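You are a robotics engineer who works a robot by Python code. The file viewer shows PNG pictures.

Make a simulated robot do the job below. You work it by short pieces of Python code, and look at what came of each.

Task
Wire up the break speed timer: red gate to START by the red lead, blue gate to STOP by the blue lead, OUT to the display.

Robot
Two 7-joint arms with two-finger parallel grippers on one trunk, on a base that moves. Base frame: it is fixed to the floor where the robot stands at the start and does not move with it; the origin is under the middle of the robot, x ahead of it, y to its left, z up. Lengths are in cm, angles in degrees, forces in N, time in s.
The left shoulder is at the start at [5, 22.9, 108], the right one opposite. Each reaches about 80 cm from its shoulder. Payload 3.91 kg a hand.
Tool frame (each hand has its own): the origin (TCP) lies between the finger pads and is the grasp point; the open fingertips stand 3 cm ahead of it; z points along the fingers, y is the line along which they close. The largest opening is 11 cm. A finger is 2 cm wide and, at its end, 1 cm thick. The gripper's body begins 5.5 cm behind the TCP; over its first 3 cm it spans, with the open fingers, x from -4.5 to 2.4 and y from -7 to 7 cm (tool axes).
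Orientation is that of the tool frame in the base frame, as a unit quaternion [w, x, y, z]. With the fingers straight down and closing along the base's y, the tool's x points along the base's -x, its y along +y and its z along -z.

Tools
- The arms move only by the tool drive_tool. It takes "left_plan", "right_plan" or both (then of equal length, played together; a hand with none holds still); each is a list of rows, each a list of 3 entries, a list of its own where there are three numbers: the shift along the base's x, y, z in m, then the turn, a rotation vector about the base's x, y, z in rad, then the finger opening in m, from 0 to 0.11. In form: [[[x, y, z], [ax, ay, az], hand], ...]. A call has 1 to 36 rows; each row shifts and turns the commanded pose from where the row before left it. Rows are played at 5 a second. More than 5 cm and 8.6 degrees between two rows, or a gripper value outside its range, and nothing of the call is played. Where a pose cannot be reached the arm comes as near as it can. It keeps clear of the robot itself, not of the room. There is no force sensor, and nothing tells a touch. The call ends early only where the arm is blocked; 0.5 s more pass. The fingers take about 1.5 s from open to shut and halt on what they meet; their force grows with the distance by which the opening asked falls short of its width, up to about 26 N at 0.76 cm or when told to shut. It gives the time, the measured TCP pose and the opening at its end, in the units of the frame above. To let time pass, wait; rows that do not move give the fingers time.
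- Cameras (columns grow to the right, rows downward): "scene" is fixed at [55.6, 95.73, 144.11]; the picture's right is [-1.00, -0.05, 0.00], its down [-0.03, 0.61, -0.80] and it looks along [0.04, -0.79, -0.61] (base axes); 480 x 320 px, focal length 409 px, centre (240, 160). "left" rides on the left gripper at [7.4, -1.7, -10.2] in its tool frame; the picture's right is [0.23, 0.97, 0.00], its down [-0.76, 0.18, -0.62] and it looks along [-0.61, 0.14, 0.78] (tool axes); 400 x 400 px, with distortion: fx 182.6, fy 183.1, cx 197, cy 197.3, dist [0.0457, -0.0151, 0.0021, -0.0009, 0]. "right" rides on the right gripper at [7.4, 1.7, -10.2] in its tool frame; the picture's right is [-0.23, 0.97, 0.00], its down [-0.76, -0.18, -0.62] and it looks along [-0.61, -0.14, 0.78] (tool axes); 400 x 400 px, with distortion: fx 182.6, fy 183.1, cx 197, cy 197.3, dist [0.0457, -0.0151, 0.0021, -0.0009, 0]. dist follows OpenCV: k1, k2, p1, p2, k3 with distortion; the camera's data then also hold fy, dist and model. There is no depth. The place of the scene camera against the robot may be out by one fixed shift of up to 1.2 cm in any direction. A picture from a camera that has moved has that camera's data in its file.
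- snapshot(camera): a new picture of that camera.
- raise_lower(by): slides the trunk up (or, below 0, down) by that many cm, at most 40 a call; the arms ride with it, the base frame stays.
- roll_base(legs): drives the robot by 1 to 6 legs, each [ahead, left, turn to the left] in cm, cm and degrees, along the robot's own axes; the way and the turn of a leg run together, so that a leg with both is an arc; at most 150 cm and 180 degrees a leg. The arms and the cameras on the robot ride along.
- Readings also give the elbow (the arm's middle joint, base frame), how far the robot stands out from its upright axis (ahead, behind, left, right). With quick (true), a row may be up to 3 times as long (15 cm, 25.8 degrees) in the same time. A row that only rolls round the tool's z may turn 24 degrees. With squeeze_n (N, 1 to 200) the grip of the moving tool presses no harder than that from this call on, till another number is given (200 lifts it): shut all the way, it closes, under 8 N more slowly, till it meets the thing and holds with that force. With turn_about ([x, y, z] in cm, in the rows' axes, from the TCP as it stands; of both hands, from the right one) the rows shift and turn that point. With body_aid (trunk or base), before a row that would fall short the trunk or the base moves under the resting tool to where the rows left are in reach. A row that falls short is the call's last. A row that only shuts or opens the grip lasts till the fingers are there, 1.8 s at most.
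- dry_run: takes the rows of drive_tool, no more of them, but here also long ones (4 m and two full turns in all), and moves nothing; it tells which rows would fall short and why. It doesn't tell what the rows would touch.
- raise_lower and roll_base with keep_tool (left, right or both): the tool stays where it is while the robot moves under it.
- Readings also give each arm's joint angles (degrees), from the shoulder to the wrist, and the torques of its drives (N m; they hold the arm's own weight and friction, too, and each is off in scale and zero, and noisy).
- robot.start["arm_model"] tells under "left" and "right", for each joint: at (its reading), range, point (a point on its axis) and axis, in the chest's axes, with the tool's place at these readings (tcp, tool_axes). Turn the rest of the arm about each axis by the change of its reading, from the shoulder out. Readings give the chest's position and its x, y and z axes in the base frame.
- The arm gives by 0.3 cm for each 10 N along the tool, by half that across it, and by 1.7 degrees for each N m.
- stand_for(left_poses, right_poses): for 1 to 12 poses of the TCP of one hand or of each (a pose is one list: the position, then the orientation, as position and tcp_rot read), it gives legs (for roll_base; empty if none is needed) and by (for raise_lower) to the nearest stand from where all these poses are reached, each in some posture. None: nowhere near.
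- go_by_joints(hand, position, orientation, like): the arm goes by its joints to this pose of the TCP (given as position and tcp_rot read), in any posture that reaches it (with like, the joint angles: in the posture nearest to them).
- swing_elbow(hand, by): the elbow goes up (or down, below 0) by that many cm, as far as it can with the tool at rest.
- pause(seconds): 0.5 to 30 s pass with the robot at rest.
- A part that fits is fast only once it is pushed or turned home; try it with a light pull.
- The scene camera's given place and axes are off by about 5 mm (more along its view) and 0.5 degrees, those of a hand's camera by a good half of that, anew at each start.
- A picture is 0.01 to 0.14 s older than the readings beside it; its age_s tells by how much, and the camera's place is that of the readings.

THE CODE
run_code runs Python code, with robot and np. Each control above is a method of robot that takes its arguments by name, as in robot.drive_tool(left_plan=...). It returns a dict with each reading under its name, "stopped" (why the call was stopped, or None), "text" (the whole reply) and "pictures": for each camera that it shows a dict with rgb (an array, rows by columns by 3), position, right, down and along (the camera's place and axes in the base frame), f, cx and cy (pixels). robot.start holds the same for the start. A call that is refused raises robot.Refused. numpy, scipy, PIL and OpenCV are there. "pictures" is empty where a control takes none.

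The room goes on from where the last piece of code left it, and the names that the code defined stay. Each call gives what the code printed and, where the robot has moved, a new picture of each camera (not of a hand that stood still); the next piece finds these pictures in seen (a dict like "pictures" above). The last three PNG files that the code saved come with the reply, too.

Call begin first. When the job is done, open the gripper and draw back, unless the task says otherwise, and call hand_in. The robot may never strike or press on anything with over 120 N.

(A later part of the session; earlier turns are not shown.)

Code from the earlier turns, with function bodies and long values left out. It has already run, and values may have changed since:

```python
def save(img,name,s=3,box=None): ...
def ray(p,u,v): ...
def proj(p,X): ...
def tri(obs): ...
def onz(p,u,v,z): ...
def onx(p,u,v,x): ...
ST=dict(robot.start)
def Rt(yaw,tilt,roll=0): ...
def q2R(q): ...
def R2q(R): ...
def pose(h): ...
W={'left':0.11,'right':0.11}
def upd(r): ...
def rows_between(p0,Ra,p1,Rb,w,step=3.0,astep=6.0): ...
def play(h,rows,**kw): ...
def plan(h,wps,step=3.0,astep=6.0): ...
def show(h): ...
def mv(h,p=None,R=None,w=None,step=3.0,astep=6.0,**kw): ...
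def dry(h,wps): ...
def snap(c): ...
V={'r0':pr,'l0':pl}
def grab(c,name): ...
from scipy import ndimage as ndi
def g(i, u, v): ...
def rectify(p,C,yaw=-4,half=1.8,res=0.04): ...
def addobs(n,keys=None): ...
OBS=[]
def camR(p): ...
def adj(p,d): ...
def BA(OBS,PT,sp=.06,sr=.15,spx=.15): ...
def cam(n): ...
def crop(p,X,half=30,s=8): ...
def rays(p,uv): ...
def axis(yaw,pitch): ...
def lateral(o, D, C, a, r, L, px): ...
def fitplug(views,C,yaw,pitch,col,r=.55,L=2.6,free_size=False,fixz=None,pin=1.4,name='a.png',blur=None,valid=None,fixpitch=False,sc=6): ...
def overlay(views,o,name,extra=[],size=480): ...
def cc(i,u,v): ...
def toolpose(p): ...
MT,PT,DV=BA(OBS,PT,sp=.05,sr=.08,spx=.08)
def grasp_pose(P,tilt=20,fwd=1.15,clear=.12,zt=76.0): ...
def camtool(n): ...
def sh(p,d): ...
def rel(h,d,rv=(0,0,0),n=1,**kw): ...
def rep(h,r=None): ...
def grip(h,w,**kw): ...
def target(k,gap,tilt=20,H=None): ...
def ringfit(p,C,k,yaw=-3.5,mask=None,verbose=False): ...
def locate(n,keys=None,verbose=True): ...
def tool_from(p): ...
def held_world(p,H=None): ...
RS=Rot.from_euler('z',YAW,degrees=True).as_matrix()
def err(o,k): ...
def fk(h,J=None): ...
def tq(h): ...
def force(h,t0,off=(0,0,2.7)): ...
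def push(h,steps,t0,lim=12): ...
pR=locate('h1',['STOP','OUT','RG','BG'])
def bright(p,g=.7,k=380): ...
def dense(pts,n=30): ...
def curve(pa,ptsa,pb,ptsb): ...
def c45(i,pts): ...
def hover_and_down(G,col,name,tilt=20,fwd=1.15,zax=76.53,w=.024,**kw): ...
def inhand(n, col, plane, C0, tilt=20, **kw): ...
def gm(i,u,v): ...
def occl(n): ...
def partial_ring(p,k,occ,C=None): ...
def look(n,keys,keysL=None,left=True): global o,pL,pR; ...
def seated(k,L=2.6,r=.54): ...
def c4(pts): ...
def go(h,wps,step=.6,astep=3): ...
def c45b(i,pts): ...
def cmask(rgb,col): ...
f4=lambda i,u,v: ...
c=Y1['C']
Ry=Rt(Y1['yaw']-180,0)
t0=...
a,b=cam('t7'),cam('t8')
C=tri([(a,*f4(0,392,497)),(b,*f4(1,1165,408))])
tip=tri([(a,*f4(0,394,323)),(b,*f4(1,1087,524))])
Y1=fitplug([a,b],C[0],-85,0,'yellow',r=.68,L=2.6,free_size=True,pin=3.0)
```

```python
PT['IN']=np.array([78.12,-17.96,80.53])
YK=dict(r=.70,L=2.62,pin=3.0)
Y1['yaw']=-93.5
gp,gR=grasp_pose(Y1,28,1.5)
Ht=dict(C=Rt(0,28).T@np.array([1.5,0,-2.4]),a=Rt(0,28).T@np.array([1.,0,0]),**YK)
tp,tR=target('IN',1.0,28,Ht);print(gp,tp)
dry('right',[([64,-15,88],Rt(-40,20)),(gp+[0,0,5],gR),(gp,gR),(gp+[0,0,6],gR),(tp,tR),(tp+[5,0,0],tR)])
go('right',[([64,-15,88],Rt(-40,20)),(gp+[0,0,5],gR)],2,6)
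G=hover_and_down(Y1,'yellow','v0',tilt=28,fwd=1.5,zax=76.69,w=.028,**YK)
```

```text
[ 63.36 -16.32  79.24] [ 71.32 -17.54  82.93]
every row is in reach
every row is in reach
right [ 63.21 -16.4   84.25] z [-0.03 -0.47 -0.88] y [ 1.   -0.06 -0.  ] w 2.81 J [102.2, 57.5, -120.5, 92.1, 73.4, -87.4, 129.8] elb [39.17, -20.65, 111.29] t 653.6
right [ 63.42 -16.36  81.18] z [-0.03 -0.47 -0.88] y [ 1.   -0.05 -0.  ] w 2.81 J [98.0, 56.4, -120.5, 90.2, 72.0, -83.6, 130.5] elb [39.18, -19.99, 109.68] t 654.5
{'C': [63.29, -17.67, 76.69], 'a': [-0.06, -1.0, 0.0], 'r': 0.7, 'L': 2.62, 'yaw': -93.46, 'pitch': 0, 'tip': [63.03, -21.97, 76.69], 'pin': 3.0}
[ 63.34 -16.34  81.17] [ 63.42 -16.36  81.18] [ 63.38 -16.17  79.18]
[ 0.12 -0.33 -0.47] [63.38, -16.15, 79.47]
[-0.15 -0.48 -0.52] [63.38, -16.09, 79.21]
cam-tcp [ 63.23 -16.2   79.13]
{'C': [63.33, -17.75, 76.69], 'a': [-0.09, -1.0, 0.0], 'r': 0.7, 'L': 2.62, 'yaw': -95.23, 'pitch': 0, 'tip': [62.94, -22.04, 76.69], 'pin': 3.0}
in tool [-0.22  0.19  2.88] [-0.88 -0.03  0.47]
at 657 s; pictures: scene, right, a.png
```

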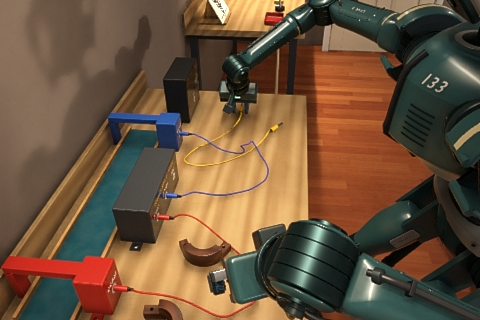

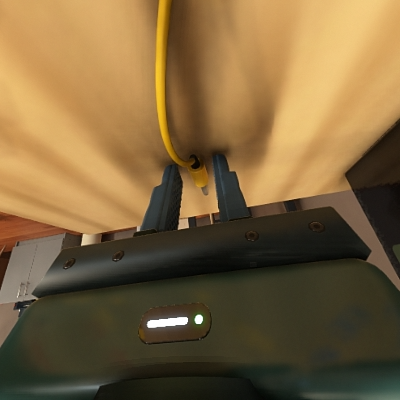

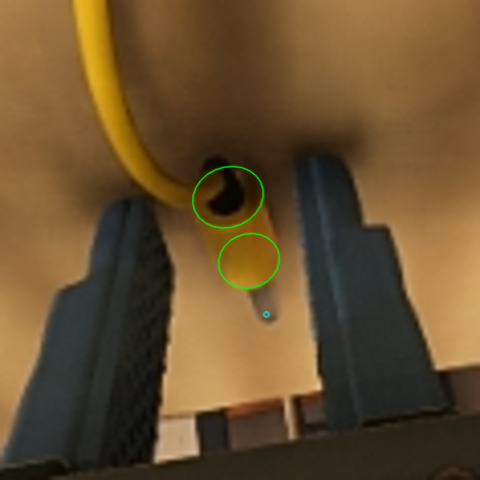

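```python
HELD=inhand('v0b','yellow',2.36,1.5,tilt=28,**YK);print(HELD)
grip('right',0.0,squeeze_n=8);grip('right',0.0,squeeze_n=200)
grab('right','v1')
rel('right',[0,0,4],n=4);grab('right','v2')
save(np.hstack([V[n]['rgb'][135:205,165:235] for n in('v0b','v1','v2')]),'b.png',7)
KEY='IN';tp,tR=target(KEY,1.0,28)
go('right',[([65,-17,84.5],Rt(-50,28)),(tp+[-2,0,.5],tR),(tp,tR)],.8,3)
grab('scene','s33');save(V['s33']['rgb'][80:250,140:320],'c.png',5)
lw=[([64,36,99],Rt(-70,40)),([68,14,95],Rt(-70,42)),([70,0,91],Rt(-72,45))]
r=dry('left',lw)
```

```text
{'C': [1.4, 0.21, -2.36], 'a': [1.0, -0.04, 0.0], 'r': 0.7, 'L': 2.62, 'yaw': -2.04, 'pitch': 0, 'tip': [5.71, 0.06, -2.36], 'pin': 3.0}
{'C': array([-0.13,  0.1 ,  2.74]), 'a': array([-0.88,  0.  ,  0.47]), 'L': 2.62, 'r': 0.7, 'pin': 3.0}
[ 63.38 -16.08  79.21]  [ 9.64 -1.07  5.6  -0.24 -0.4  -0.05 -0.07] 1.34
[ 63.38 -16.08  79.22]  [ 9.96 -1.28  5.76  0.1  -0.44 -0.02 -0.07] 1.25
every row is in reach
right [ 71.38 -17.66  82.87] z [ 0.47 -0.03 -0.88] y [ 0.06  1.   -0.  ] w 1.25 J [102.8, 66.0, -122.9, 84.8, 84.5, -43.9, 26.4] elb [35.0, -22.87, 109.91] t 668.3
every row is in reach
at 668 s; pictures: scene, right, b.png, c.png
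```

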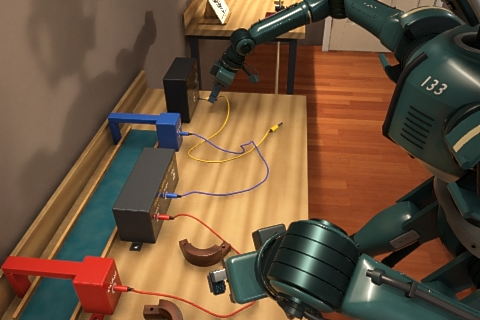

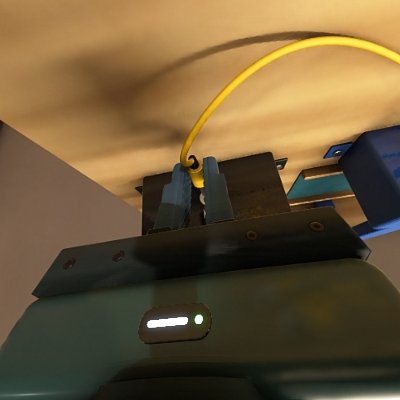

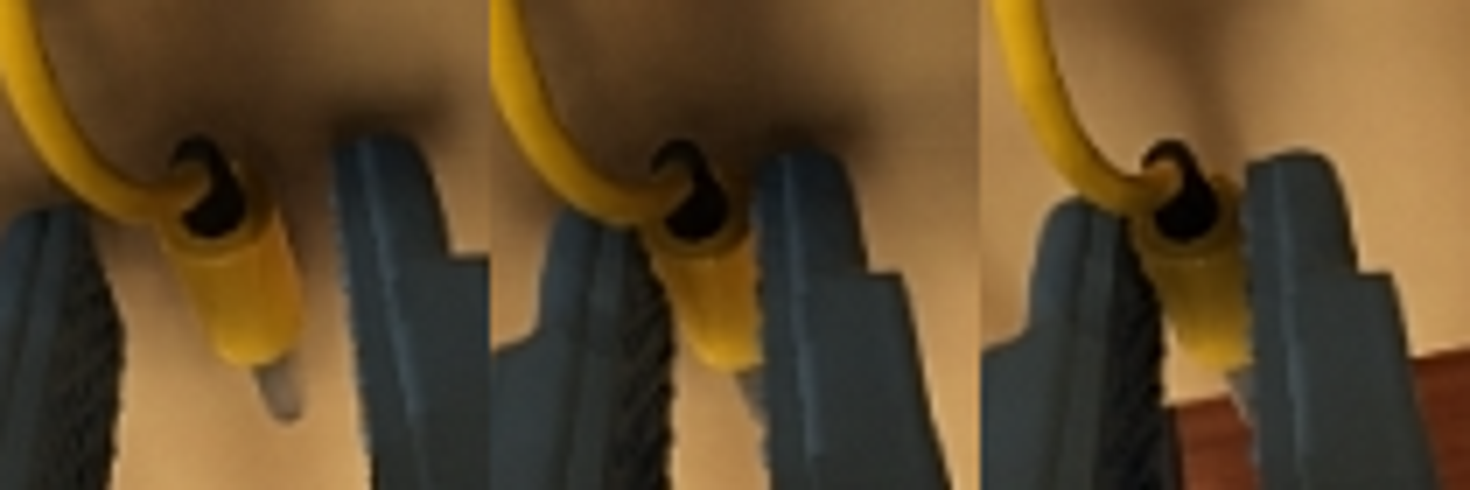

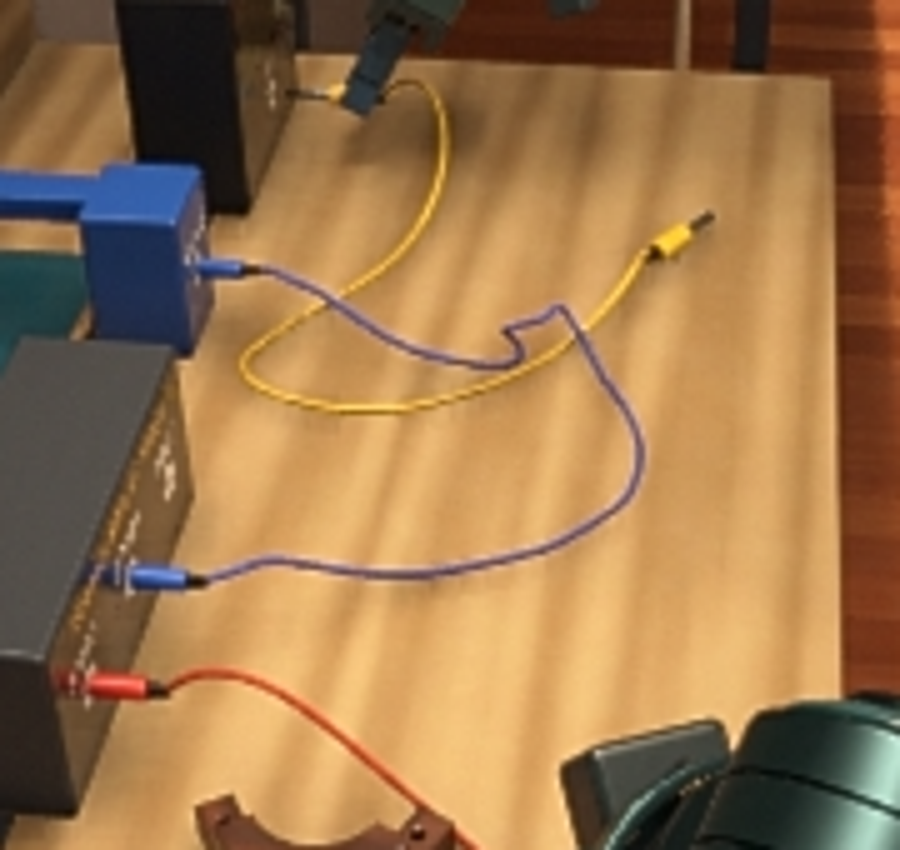

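```python
go('left',lw,2,5)
d=look('v3',['OUT'],['IN'])
I=V['v2']['rgb'].astype(int);m=(I[...,0]<100)|(I[...,2]<35);m[:135]=False;m[183:197,198:206]|=False
OCY=ndi.binary_dilation(m,iterations=1)
OCY|=np.hypot(*(np.mgrid[:400,:400]-np.array([191,203.])[:,None,None]))<5.5
P=partial_ring(pR,KEY,OCY)
save(bright(V['v3'])['rgb'][150:225,165:240],'b.png',10)
```

```text
every row is in reach
left [69.83  0.25 91.12] z [ 0.22 -0.67 -0.71] y [0.95 0.31 0.  ] w 11.01 J [79.8, -20.0, -76.5, 42.0, 81.7, -50.0, -15.5] elb [49.16, 37.98, 102.97] t 675.9
v3 []
v3l [('IN', [0.01, 0.19, 0.09])]
  corr [-0.04 -0.02 -0.    0.02 -0.06 -0.01] res [-0.24 -0.1 ]
IN tip rel (depth,left,up) [-1.   -0.26 -0.04] yaw/pitch [ 0.13 -0.16]
numpy/_core/fromnumeric.py:3860: RuntimeWarning: Mean of empty slice.
  return _methods._mean(a, axis=axis, dtype=dtype,
numpy/_core/_methods.py:144: RuntimeWarning: invalid value encountered in scalar divide
  ret = ret.dtype.type(ret / rcount)
partial IN offset(left,up) [-0. -0.] rms nan 0 [ 40. 160.]
at 676 s; pictures: scene, left, a.png, b.png
```

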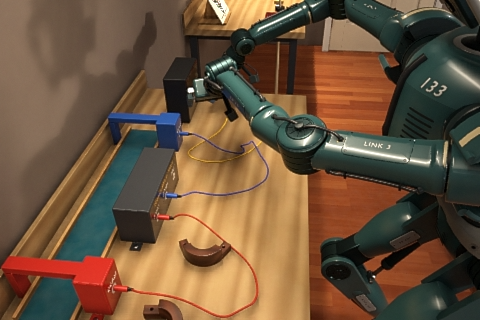

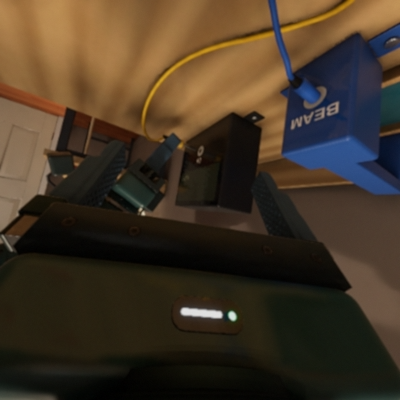

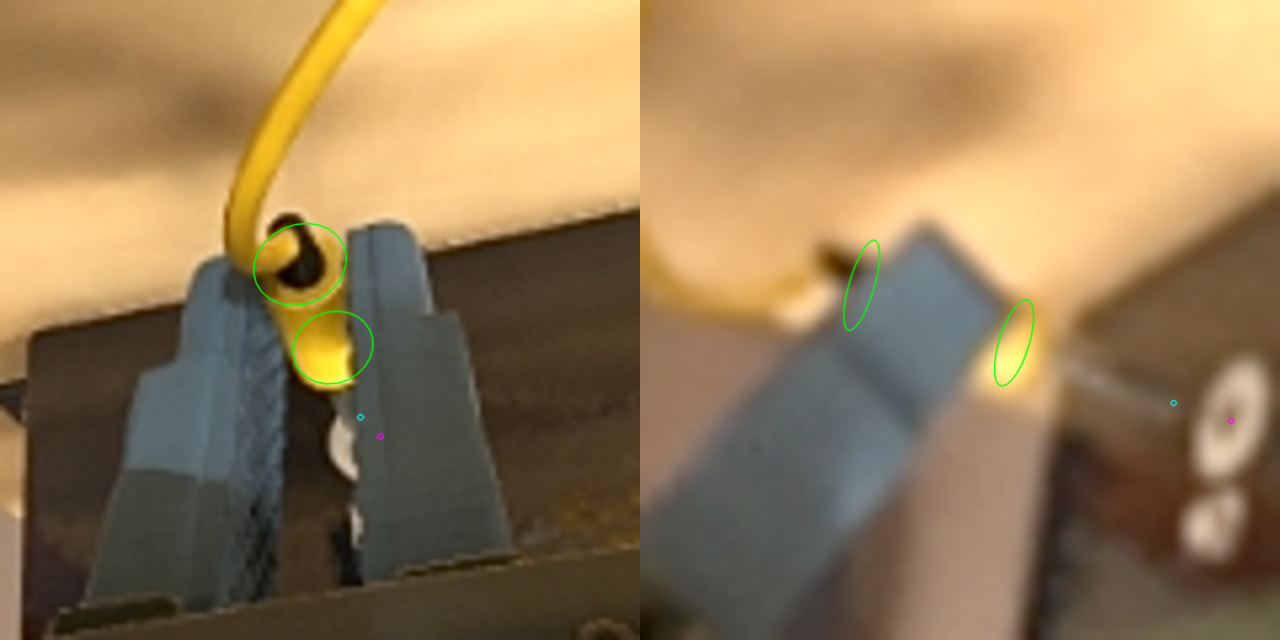

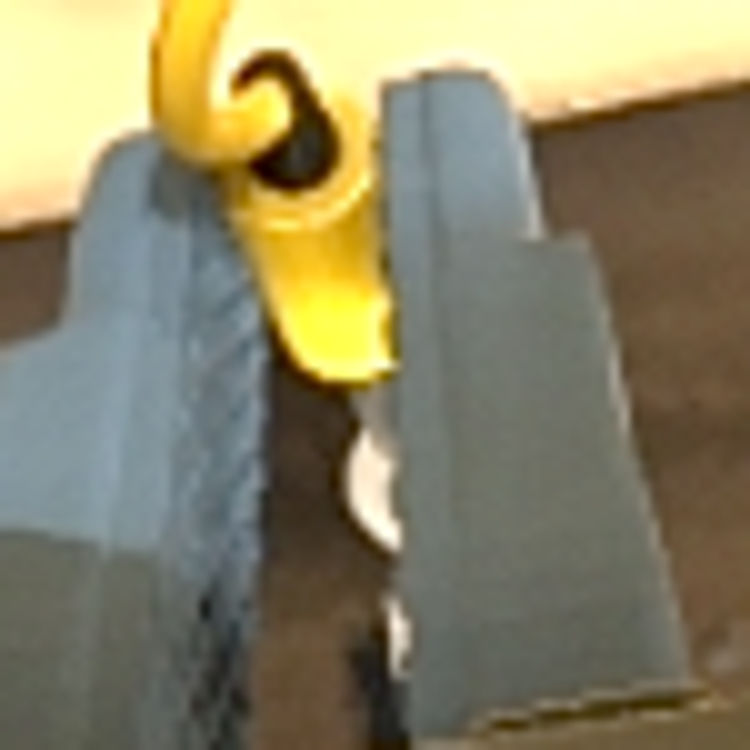

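```python
vv,uu=np.mgrid[:400,:400]
OCY=~((uu<203.0+(vv-157.5)*1.5/47-.9)&(uu>192.5)&(vv>194))
print('before');P=partial_ring(pR,KEY,OCY)
rel('right',RS@[0,.24,0])
d=look('v4',['OUT'],['IN']);P=partial_ring(pR,KEY,OCY)
save(bright(V['v4'])['rgb'][150:225,165:240],'b.png',10)
```

```text
before
partial IN offset(left,up) [-0.12  0.06] rms 7.3 421 [  7.84 133.45]
v4 []
v4l [('IN', [-0.0, -0.02, 0.06])]
  corr [ 0.01 -0.03 -0.01  0.04  0.01  0.  ] res [ 0.05 -0.16]
IN tip rel (depth,left,up) [-0.93  0.06 -0.03] yaw/pitch [ 0.15 -0.16]
partial IN offset(left,up) [-0.07  0.09] rms 7.0 718 [  9.97 136.36]
at 676 s; pictures: scene, a.png, b.png
```

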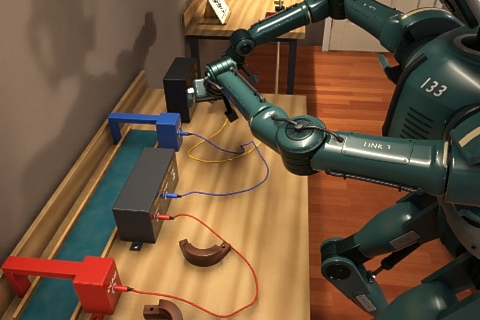

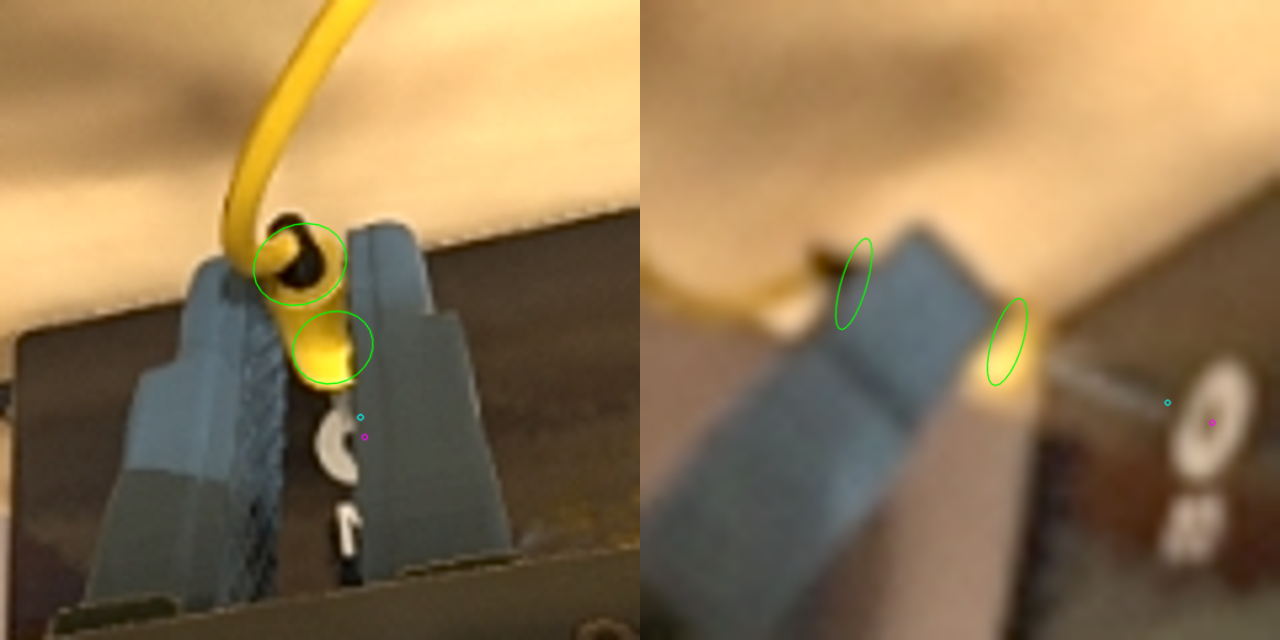

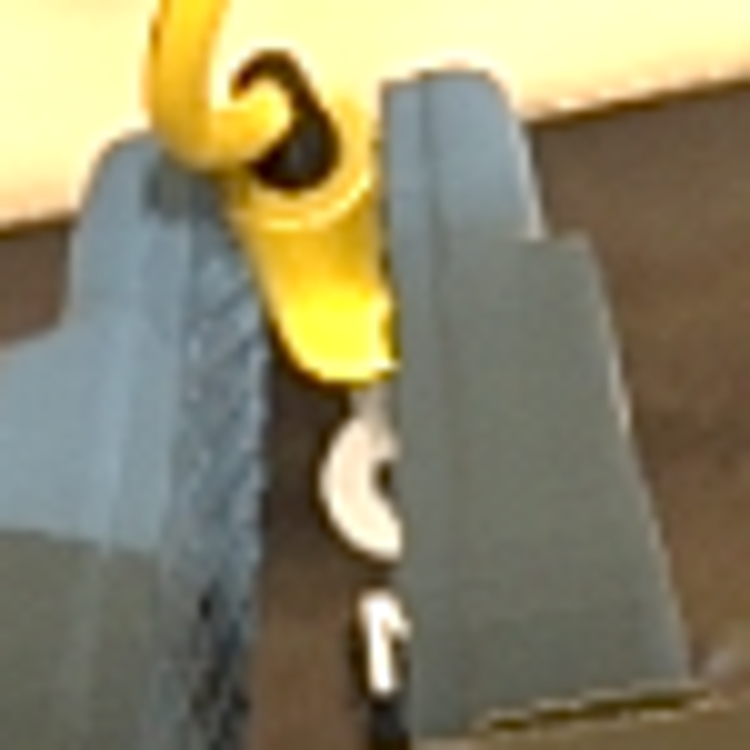

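```python
rel('right',RS@[.4,-.12,.03]);t0=tq('right')
push('right',[.25,.2,.2,.2,.2,.2],t0,7)
d=look('v5',['OUT'],['OUT'])
```

```text
step 0.25 pos [-6.07 -0.05  2.31] fk [-6.03  0.06  2.36] F [-0.38  0.08  0.67]
step 0.2 pos [-5.8   0.06  2.4 ] fk [-5.91  0.08  2.32] F [-0.11  0.15  0.09]
step 0.2 pos [-5.71 -0.02  2.24] fk [-5.66  0.03  2.31] F [ 0.85 -0.   -0.63]
step 0.2 pos [-5.49  0.01  2.32] fk [-5.44  0.09  2.35] F [ 0.38 -0.06 -0.25]
step 0.2 pos [-5.27 -0.05  2.36] fk [-5.31  0.06  2.38] F [-0.04  0.49 -0.3 ]
step 0.2 pos [-4.99  0.05  2.31] fk [-5.02  0.13  2.36] F [ 0.17  0.32 -0.19]
v5 []
v5l []
IN tip rel (depth,left,up) [0.55 0.11 0.12] yaw/pitch [ 0.09 -0.12]
at 680 s; pictures: scene, right, a.png
```

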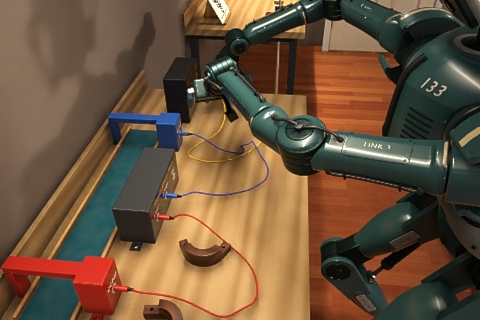

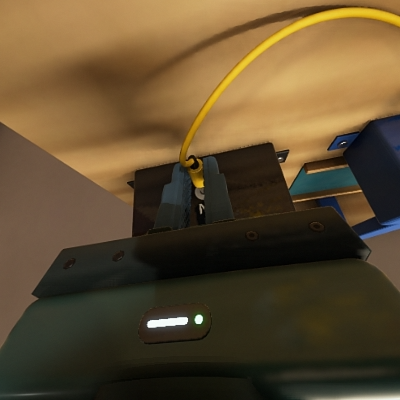

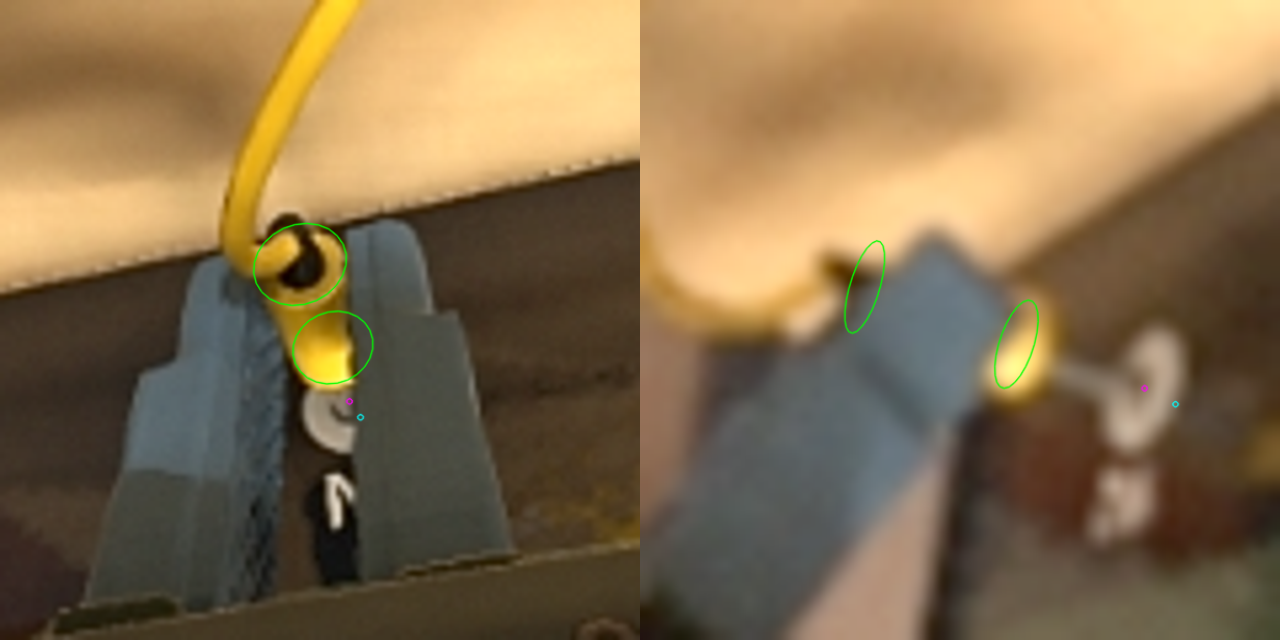

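```python
push('right',[.3]*5+[.2]*10,t0,18)
d=look('v6',['OUT'],['OUT'])
```

```text
step 0.3 pos [-4.82  0.06  2.49] fk [-4.74  0.06  2.42] F [ 1.23 -0.57  0.7 ]
step 0.3 pos [-4.57  0.04  2.4 ] fk [-4.57  0.07  2.36] F [ 3.37  0.16 -0.52]
step 0.3 pos [-4.27 -0.05  2.38] fk [-4.23  0.04  2.37] F [ 2.86 -0.62 -1.28]
step 0.3 pos [-4.12 -0.09  2.32] fk [-4.05  0.03  2.38] F [ 4.69 -0.51 -1.1 ]
step 0.3 pos [-3.9   0.08  2.44] fk [-3.89  0.01  2.41] F [ 6.98 -1.51 -0.98]
step 0.2 pos [-3.82 -0.09  2.39] fk [-3.79 -0.01  2.43] F [ 9.42 -1.72 -2.16]
step 0.2 pos [-3.63 -0.08  2.49] fk [-3.44 -0.12  2.41] F [ 7.66 -1.26 -2.66]
step 0.2 pos [-3.26 -0.11  2.48] fk [-3.27 -0.07  2.43] F [ 6.76 -1.42 -1.13]
step 0.2 pos [-3.14 -0.01  2.45] fk [-3.07 -0.03  2.45] F [ 7.03 -1.86 -0.91]
step 0.2 pos [-2.82 -0.11  2.42] fk [-2.81 -0.02  2.43] F [ 6.78 -1.48 -0.69]
step 0.2 pos [-2.81 -0.11  2.43] fk [-2.82 -0.09  2.44] F [ 9.83 -1.93 -1.72]
step 0.2 pos [-2.79 -0.11  2.44] fk [-2.81  0.07  2.48] F [13.07 -2.3  -1.49]
step 0.2 pos [-2.78 -0.11  2.44] fk [-2.84  0.06  2.4 ] F [17.95 -2.5  -3.77]
limit
v6 []
v6l []
IN tip rel (depth,left,up) [ 2.83 -0.03 -0.06] yaw/pitch [ 0.05 -1.29]
at 687 s; pictures: scene, right, a.png
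```

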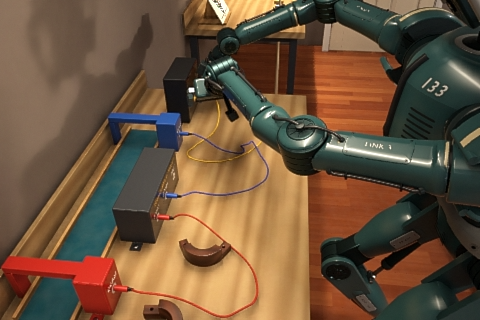

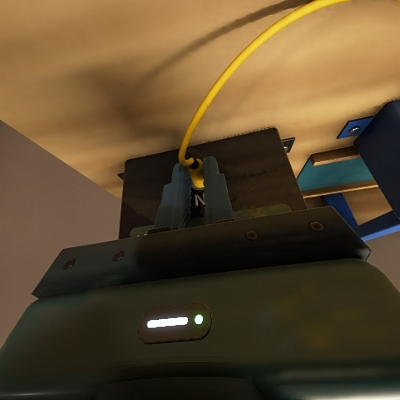

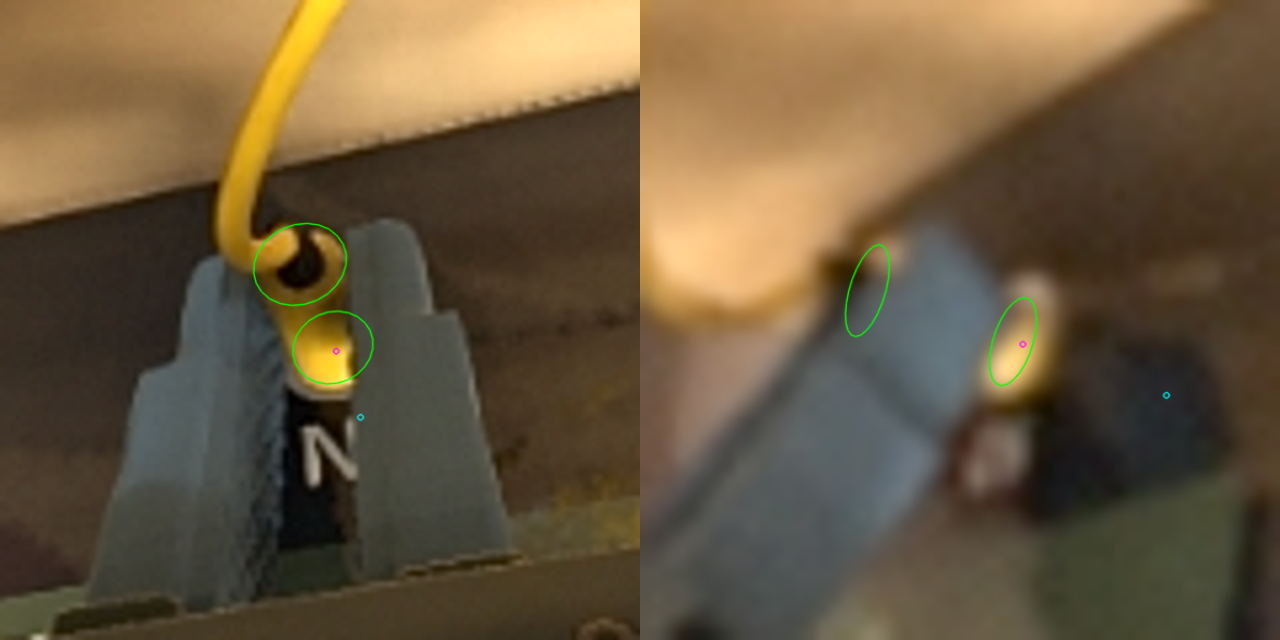

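```python
push('right',[-.4,-.3,-.15,-.14,.3,.3,-.48],t0,30)
grip('right',.028)
grab('right','v7')
rel('right',[-.5,0,3],n=2);grab('right','v8');grab('left','v8l')
rel('right',[-3,0,6],n=3);show('right')
overlay([bright(cam(n),.8,300) for n in('v7','v8','v8l')],seated('IN',2.62,.7),'a.png')
go('left',[([68,14,96],Rt(-70,42)),([64,40,100],Rt(-70,38)),([56,64,102],Rt(-70,38))],2,5)
go('right',[([58,-8,91],Rt(-30,15)),([54,-7,87],Rt(-50,10))],2,6);grab('right','w0')
go('right',[([54.5,-5.5,86],Rt(-110,20))],2,6);grab('right','w1')
c=onz(cam('t0'),463/4+49.5,543/4-.5,76.7)
save(np.hstack([V[n]['rgb'][20:220,100:300] for n in('w0','w1')]),'b.png',4)
```

```text
step -0.4 pos [-2.78 -0.11  2.42] fk [-2.82 -0.11  2.43] F [11.94 -1.27 -2.61]
step -0.3 pos [-2.8 -0.1  2.4] fk [-2.82 -0.15  2.41] F [ 5.74 -0.01 -0.43]
step -0.15 pos [-2.81 -0.1   2.39] fk [-2.87 -0.01  2.3 ] F [ 1.8  -0.12  1.42]
step -0.14 pos [-2.82 -0.1   2.37] fk [-2.9  -0.04  2.21] F [-0.6   0.25  2.5 ]
step 0.3 pos [-2.82 -0.1   2.37] fk [-2.89  0.02  2.24] F [ 4.3 -0.3  0.3]
step 0.3 pos [-2.81 -0.11  2.38] fk [-2.81 -0.08  2.37] F [ 9.21 -1.8  -0.49]
step -0.48 pos [-2.88 -0.09  2.3 ] fk [-2.8   0.02  2.31] F [ 3.04 -0.31  0.3 ]
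[ 75.31 -17.77  82.86]  [10.44 -1.19  6.12 -0.62 -0.15  0.58 -0.1 ] 2.74
right [ 71.9 -17.8  91.8] z [ 0.46 -0.03 -0.89] y [ 0.06  1.   -0.  ] w 2.74 J [110.7, 67.7, -117.3, 85.5, 87.8, -56.7, 22.5] elb [33.64, -23.15, 112.21] t 693.0
every row is in reach
left [ 55.86  64.25 102.01] z [ 0.21 -0.58 -0.79] y [ 0.94  0.35 -0.  ] w 11.01 J [70.4, 88.7, -54.0, 104.7, 123.9, -82.0, -51.0] elb [23.61, 81.36, 108.73] t 700.5
every row is in reach
right [53.87 -6.9  87.07] z [ 0.12 -0.13 -0.98] y [0.77 0.64 0.  ] w 2.74 J [114.9, 74.8, -122.5, 124.0, 80.4, -80.9, 99.0] elb [30.39, -25.09, 111.17] t 703.5
every row is in reach
right [54.49 -5.55 85.99] z [-0.12 -0.32 -0.94] y [ 0.94 -0.34 -0.01] w 2.74 J [110.2, 58.4, -123.2, 114.4, 87.5, -90.5, 163.1] elb [37.76, -20.64, 113.18] t 706.2
at 706 s; pictures: scene, right, left, a.png, b.png
```

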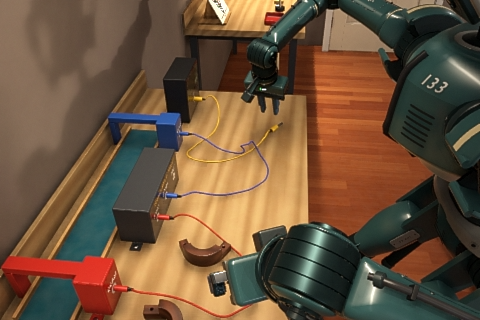

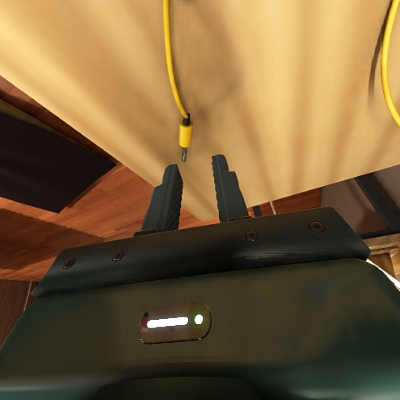

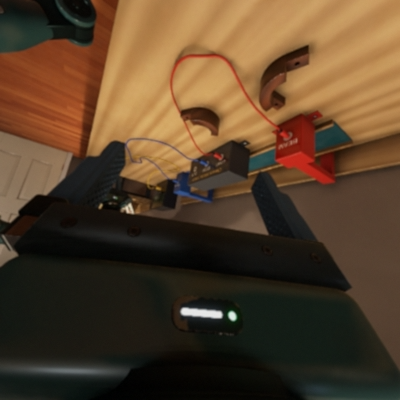

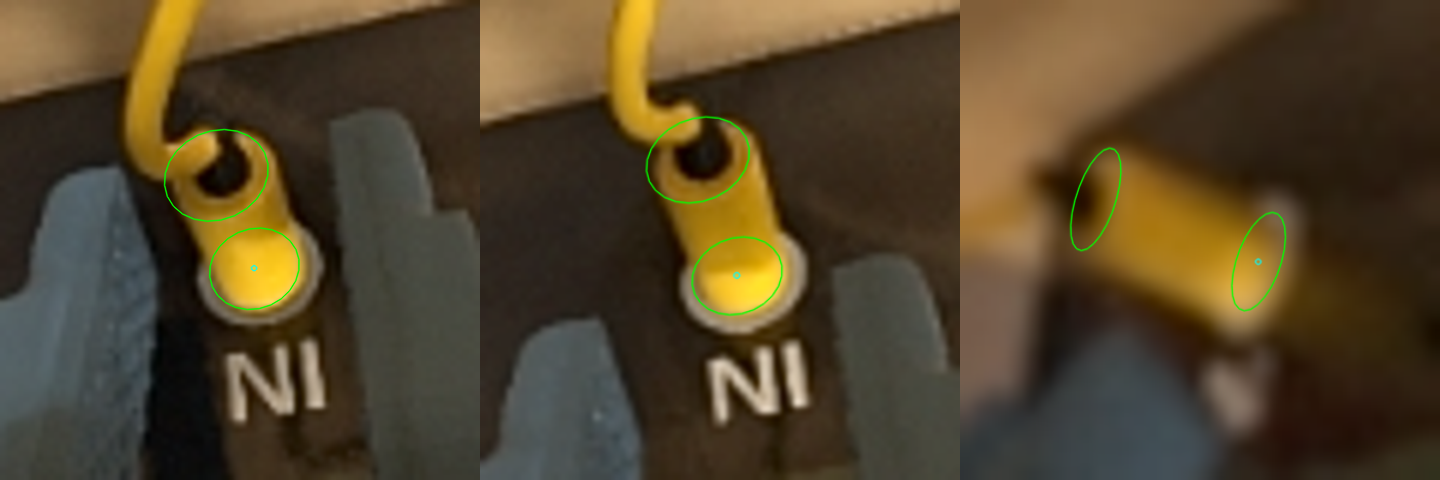

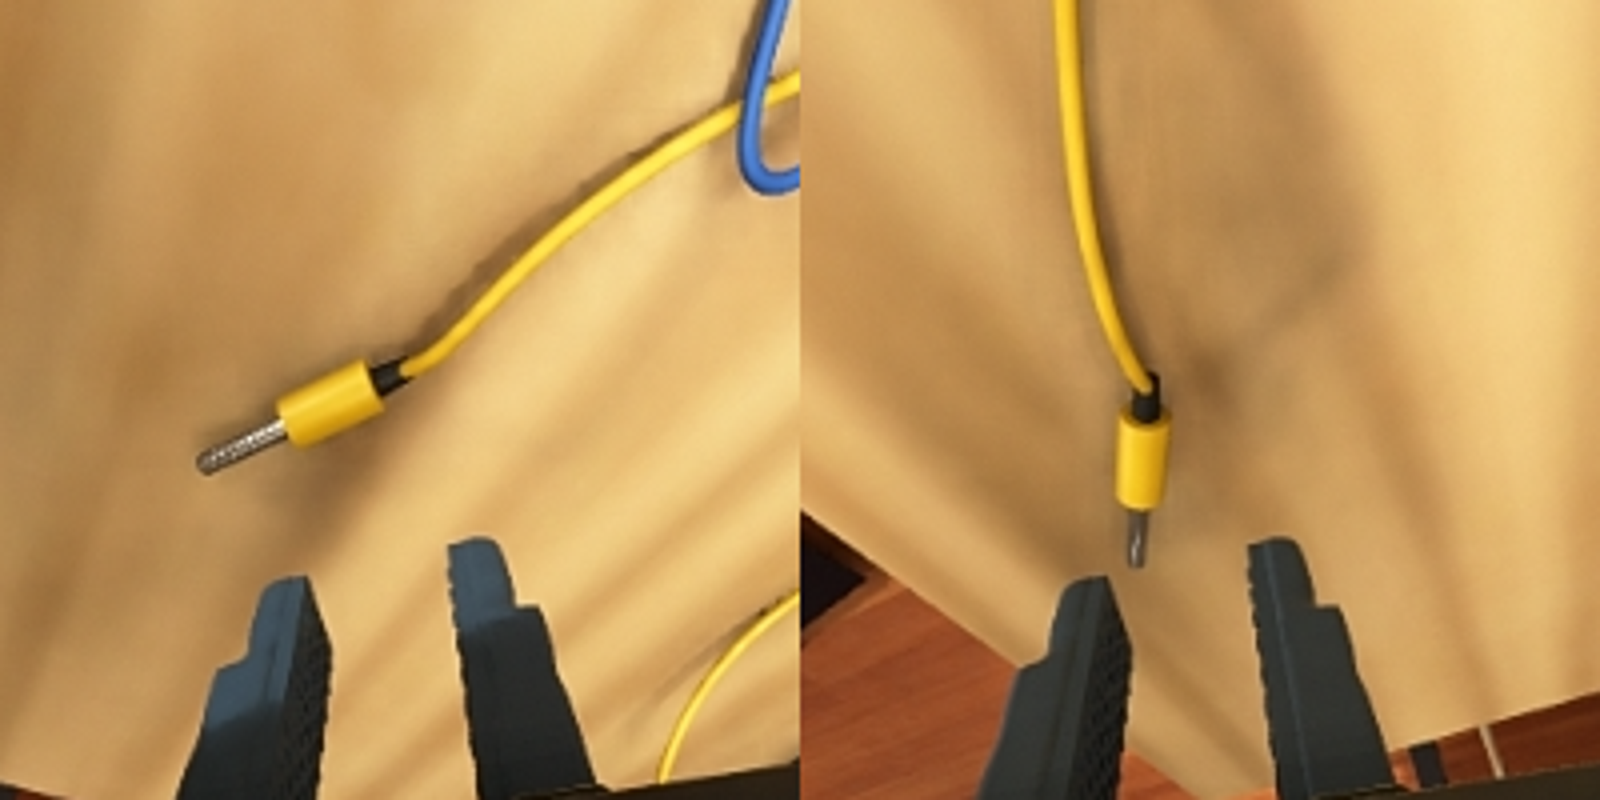

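```python
a,b=cam('w0'),cam('w1')
C=tri([(a,*f4(0,331,403)),(b,*f4(1,1143,462))]);tip=tri([(a,*f4(0,198,466)),(b,*f4(1,1136,566))]);print(C,tip)
Y2=fitplug([a,b],C[0],-125,0,'yellow',fixz=76.69,fixpitch=True,name=None,**YK)
c=Y2['C'];Ry=Rt(Y2['yaw']+180,0);W['right']=.028
go('right',[([54,-7,87],Rt(-30,5)),([c[0],c[1],84],Ry)],1.5,6);grab('right','w2')
Y2=fitplug([cam('w2')],c,Y2['yaw'],0,'yellow',fixz=76.69,fixpitch=True,**YK);c=Y2['C'];Ry=Rt(Y2['yaw']+180,0)
t0=tq('right')
go('right',[([c[0],c[1],79.5],Ry)],.8,4);print(force('right',t0))
rel('right',[0,0,79.2-ST['right_position'][2]]);print(force('right',t0))
grip('right',0.0,squeeze_n=12)
if 1.1<ST['right_width']<1.6:
    go('right',[([c[0],c[1]-.3,80.5],Ry),([53,-17,80.7],Rt(75,0)),([54,-27,81],Rt(88,0))],.5,3)
    print(force('right',t0))
grab('scene','s34');save(V['s34']['rgb'][70:250,140:320],'c.png',5)
```

```text
(array([52.68, -7.17, 77.  ]), [0.06, 0.06]) (array([ 50.02, -10.6 ,  76.75]), [0.01, 0.01])
{'C': [52.77, -7.2, 76.69], 'a': [-0.64, -0.77, 0.0], 'r': 0.7, 'L': 2.62, 'yaw': -129.73, 'pitch': 0, 'tip': [50.01, -10.51, 76.69], 'pin': 3.0}
every row is in reach
right [52.6  -7.25 83.93] z [-0.01  0.01 -1.  ] y [-0.77  0.64  0.01] w 2.74 J [108.1, 76.6, -120.7, 118.9, 87.8, -76.6, -8.9] elb [29.29, -25.0, 110.15] t 712.2
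{'C': [52.57, -7.32, 76.69], 'a': [-0.61, -0.79, 0.0], 'r': 0.7, 'L': 2.62, 'yaw': -127.72, 'pitch': 0, 'tip': [49.93, -10.73, 76.69], 'pin': 3.0}
every row is in reach
right [52.62 -7.19 79.51] z [ 0.01  0.   -1.  ] y [-0.79  0.62 -0.  ] w 2.74 J [99.9, 75.4, -120.3, 117.3, 82.3, -70.2, -9.5] elb [30.36, -24.91, 108.9] t 714.0
[-0.04  0.12 -0.09]
[ 0.1  -0.11 -0.98]
[52.61 -7.19 79.36]  [ 6.47 -1.66  5.88  0.91 -0.07  0.15 -0.1 ] 1.29
every row is in reach
right [ 54.15 -26.93  80.74] z [-0.  0. -1.] y [-1.    0.03  0.  ] w 1.29 J [97.8, 85.3, -113.9, 87.7, 91.4, -74.1, -86.2] elb [25.38, -25.9, 108.01] t 725.6
[-0.39 -0.84 -0.2 ]
at 726 s; pictures: scene, right, a.png, c.png
```

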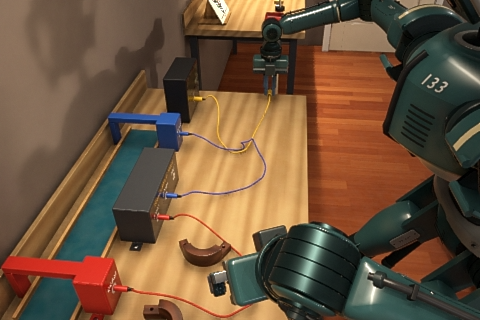

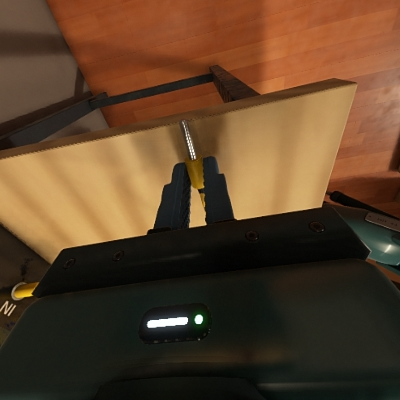

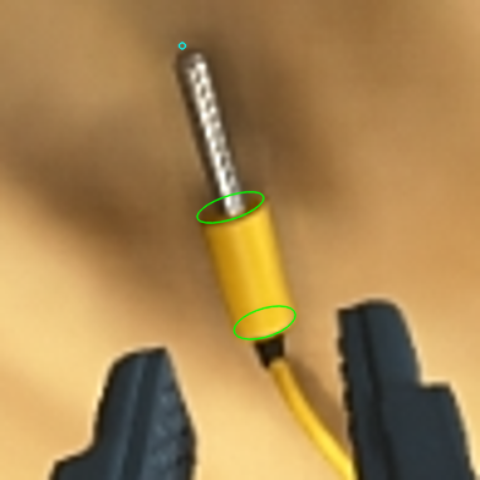

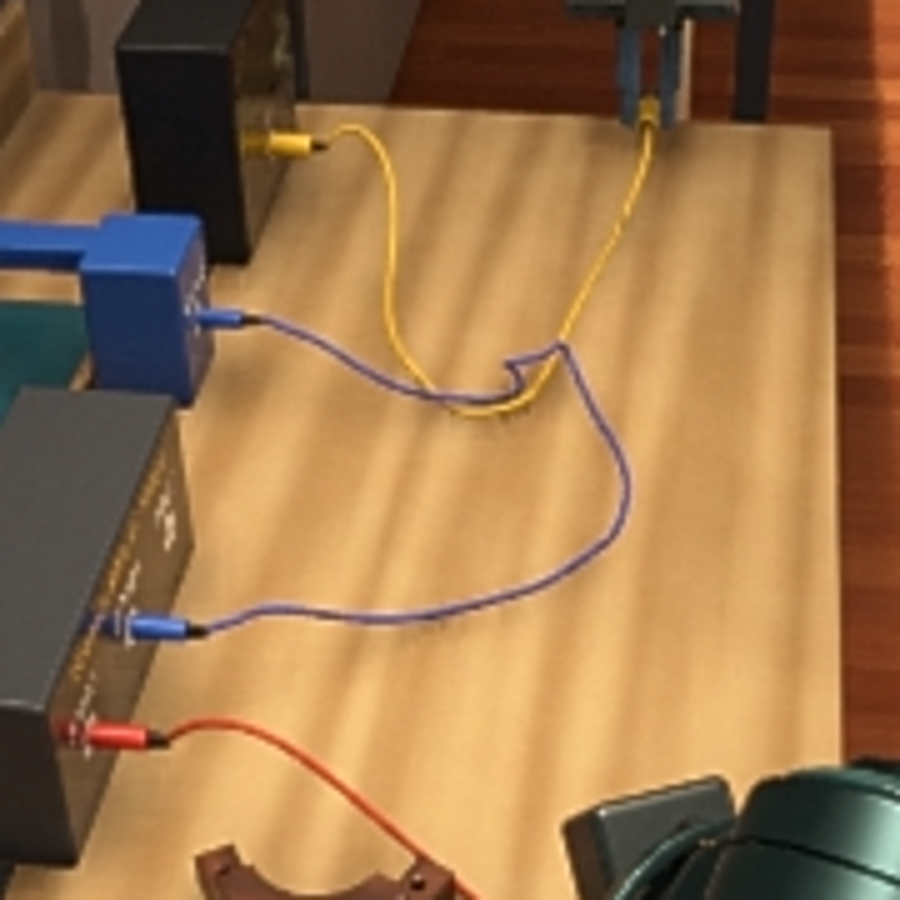

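```python
ims=[]
for y in(-33,-39):
    go('right',[([53,y,81],Rt(85,0))],.5,3);print(force('right',t0));ims.append(grab('scene','s35')['rgb'][80:210,160:300])
save(np.hstack(ims),'c.png',6)
```

```text
every row is in reach
right [ 52.71 -33.22  81.03] z [ 0. -0. -1.] y [-1.    0.08 -0.  ] w 1.29 J [96.3, 86.5, -112.2, 77.2, 93.7, -74.5, -95.4] elb [24.77, -26.21, 107.81] t 728.7
[-0.29 -0.12 -1.42]
every row is in reach
right [ 53.14 -38.91  81.22] z [-0. -0. -1.] y [-1.    0.09  0.  ] w 1.29 J [92.9, 81.6, -111.2, 60.2, 99.5, -74.3, -107.9] elb [27.05, -25.61, 107.82] t 731.5
[-0.57 -1.   -1.69]
at 732 s; pictures: scene, right, c.png
```

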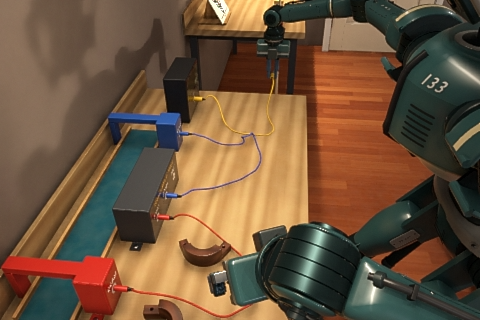

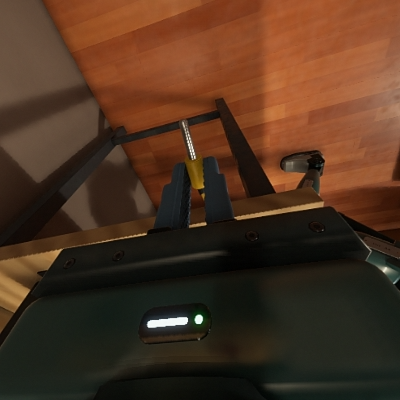

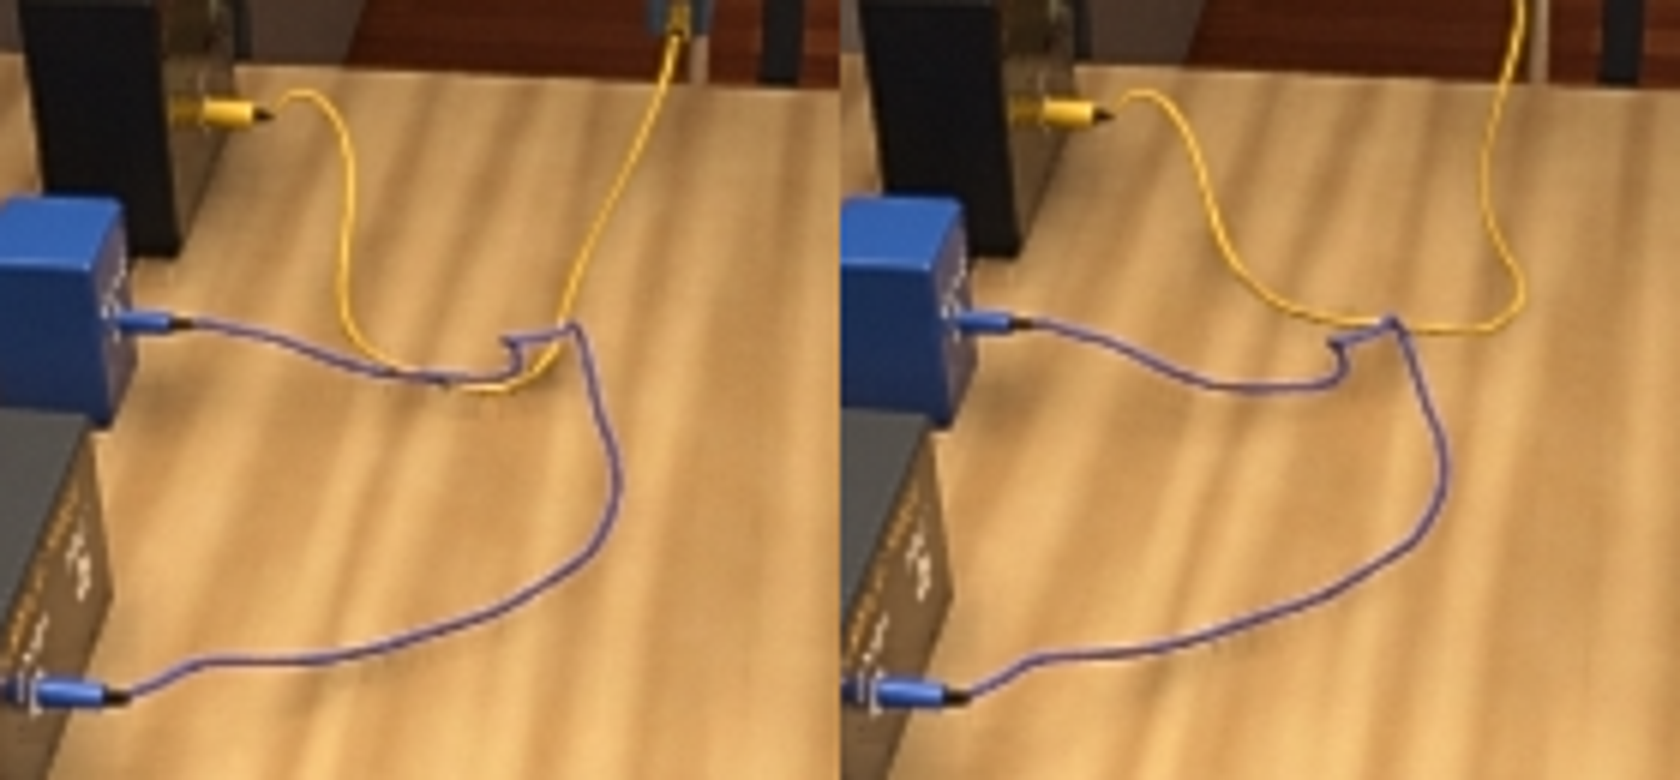

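```python
ims=[]
go('right',[([53,-37,92],Rt(85,0))],.7,3);ims.append(grab('scene','s35')['rgb'][40:210,160:300])
go('right',[([54,-27,104],Rt(60,0))],.7,3);ims.append(grab('scene','s36')['rgb'][40:210,160:300])
save(np.hstack(ims),'c.png',6)
```

```text
every row is in reach
right [ 52.9  -36.99  91.8 ] z [-0.  0. -1.] y [-1.    0.09  0.  ] w 1.29 J [103.7, 85.8, -100.1, 68.3, 89.7, -93.7, -102.6] elb [25.13, -26.11, 109.11] t 735.1
every row is in reach
right [ 54.1  -27.04 103.92] z [-0.  0. -1.] y [-0.87  0.5   0.  ] w 1.29 J [115.4, 82.1, -92.2, 83.3, 91.0, -113.1, -58.7] elb [26.45, -25.45, 111.3] t 740.2
at 740 s; pictures: scene, right, c.png
```

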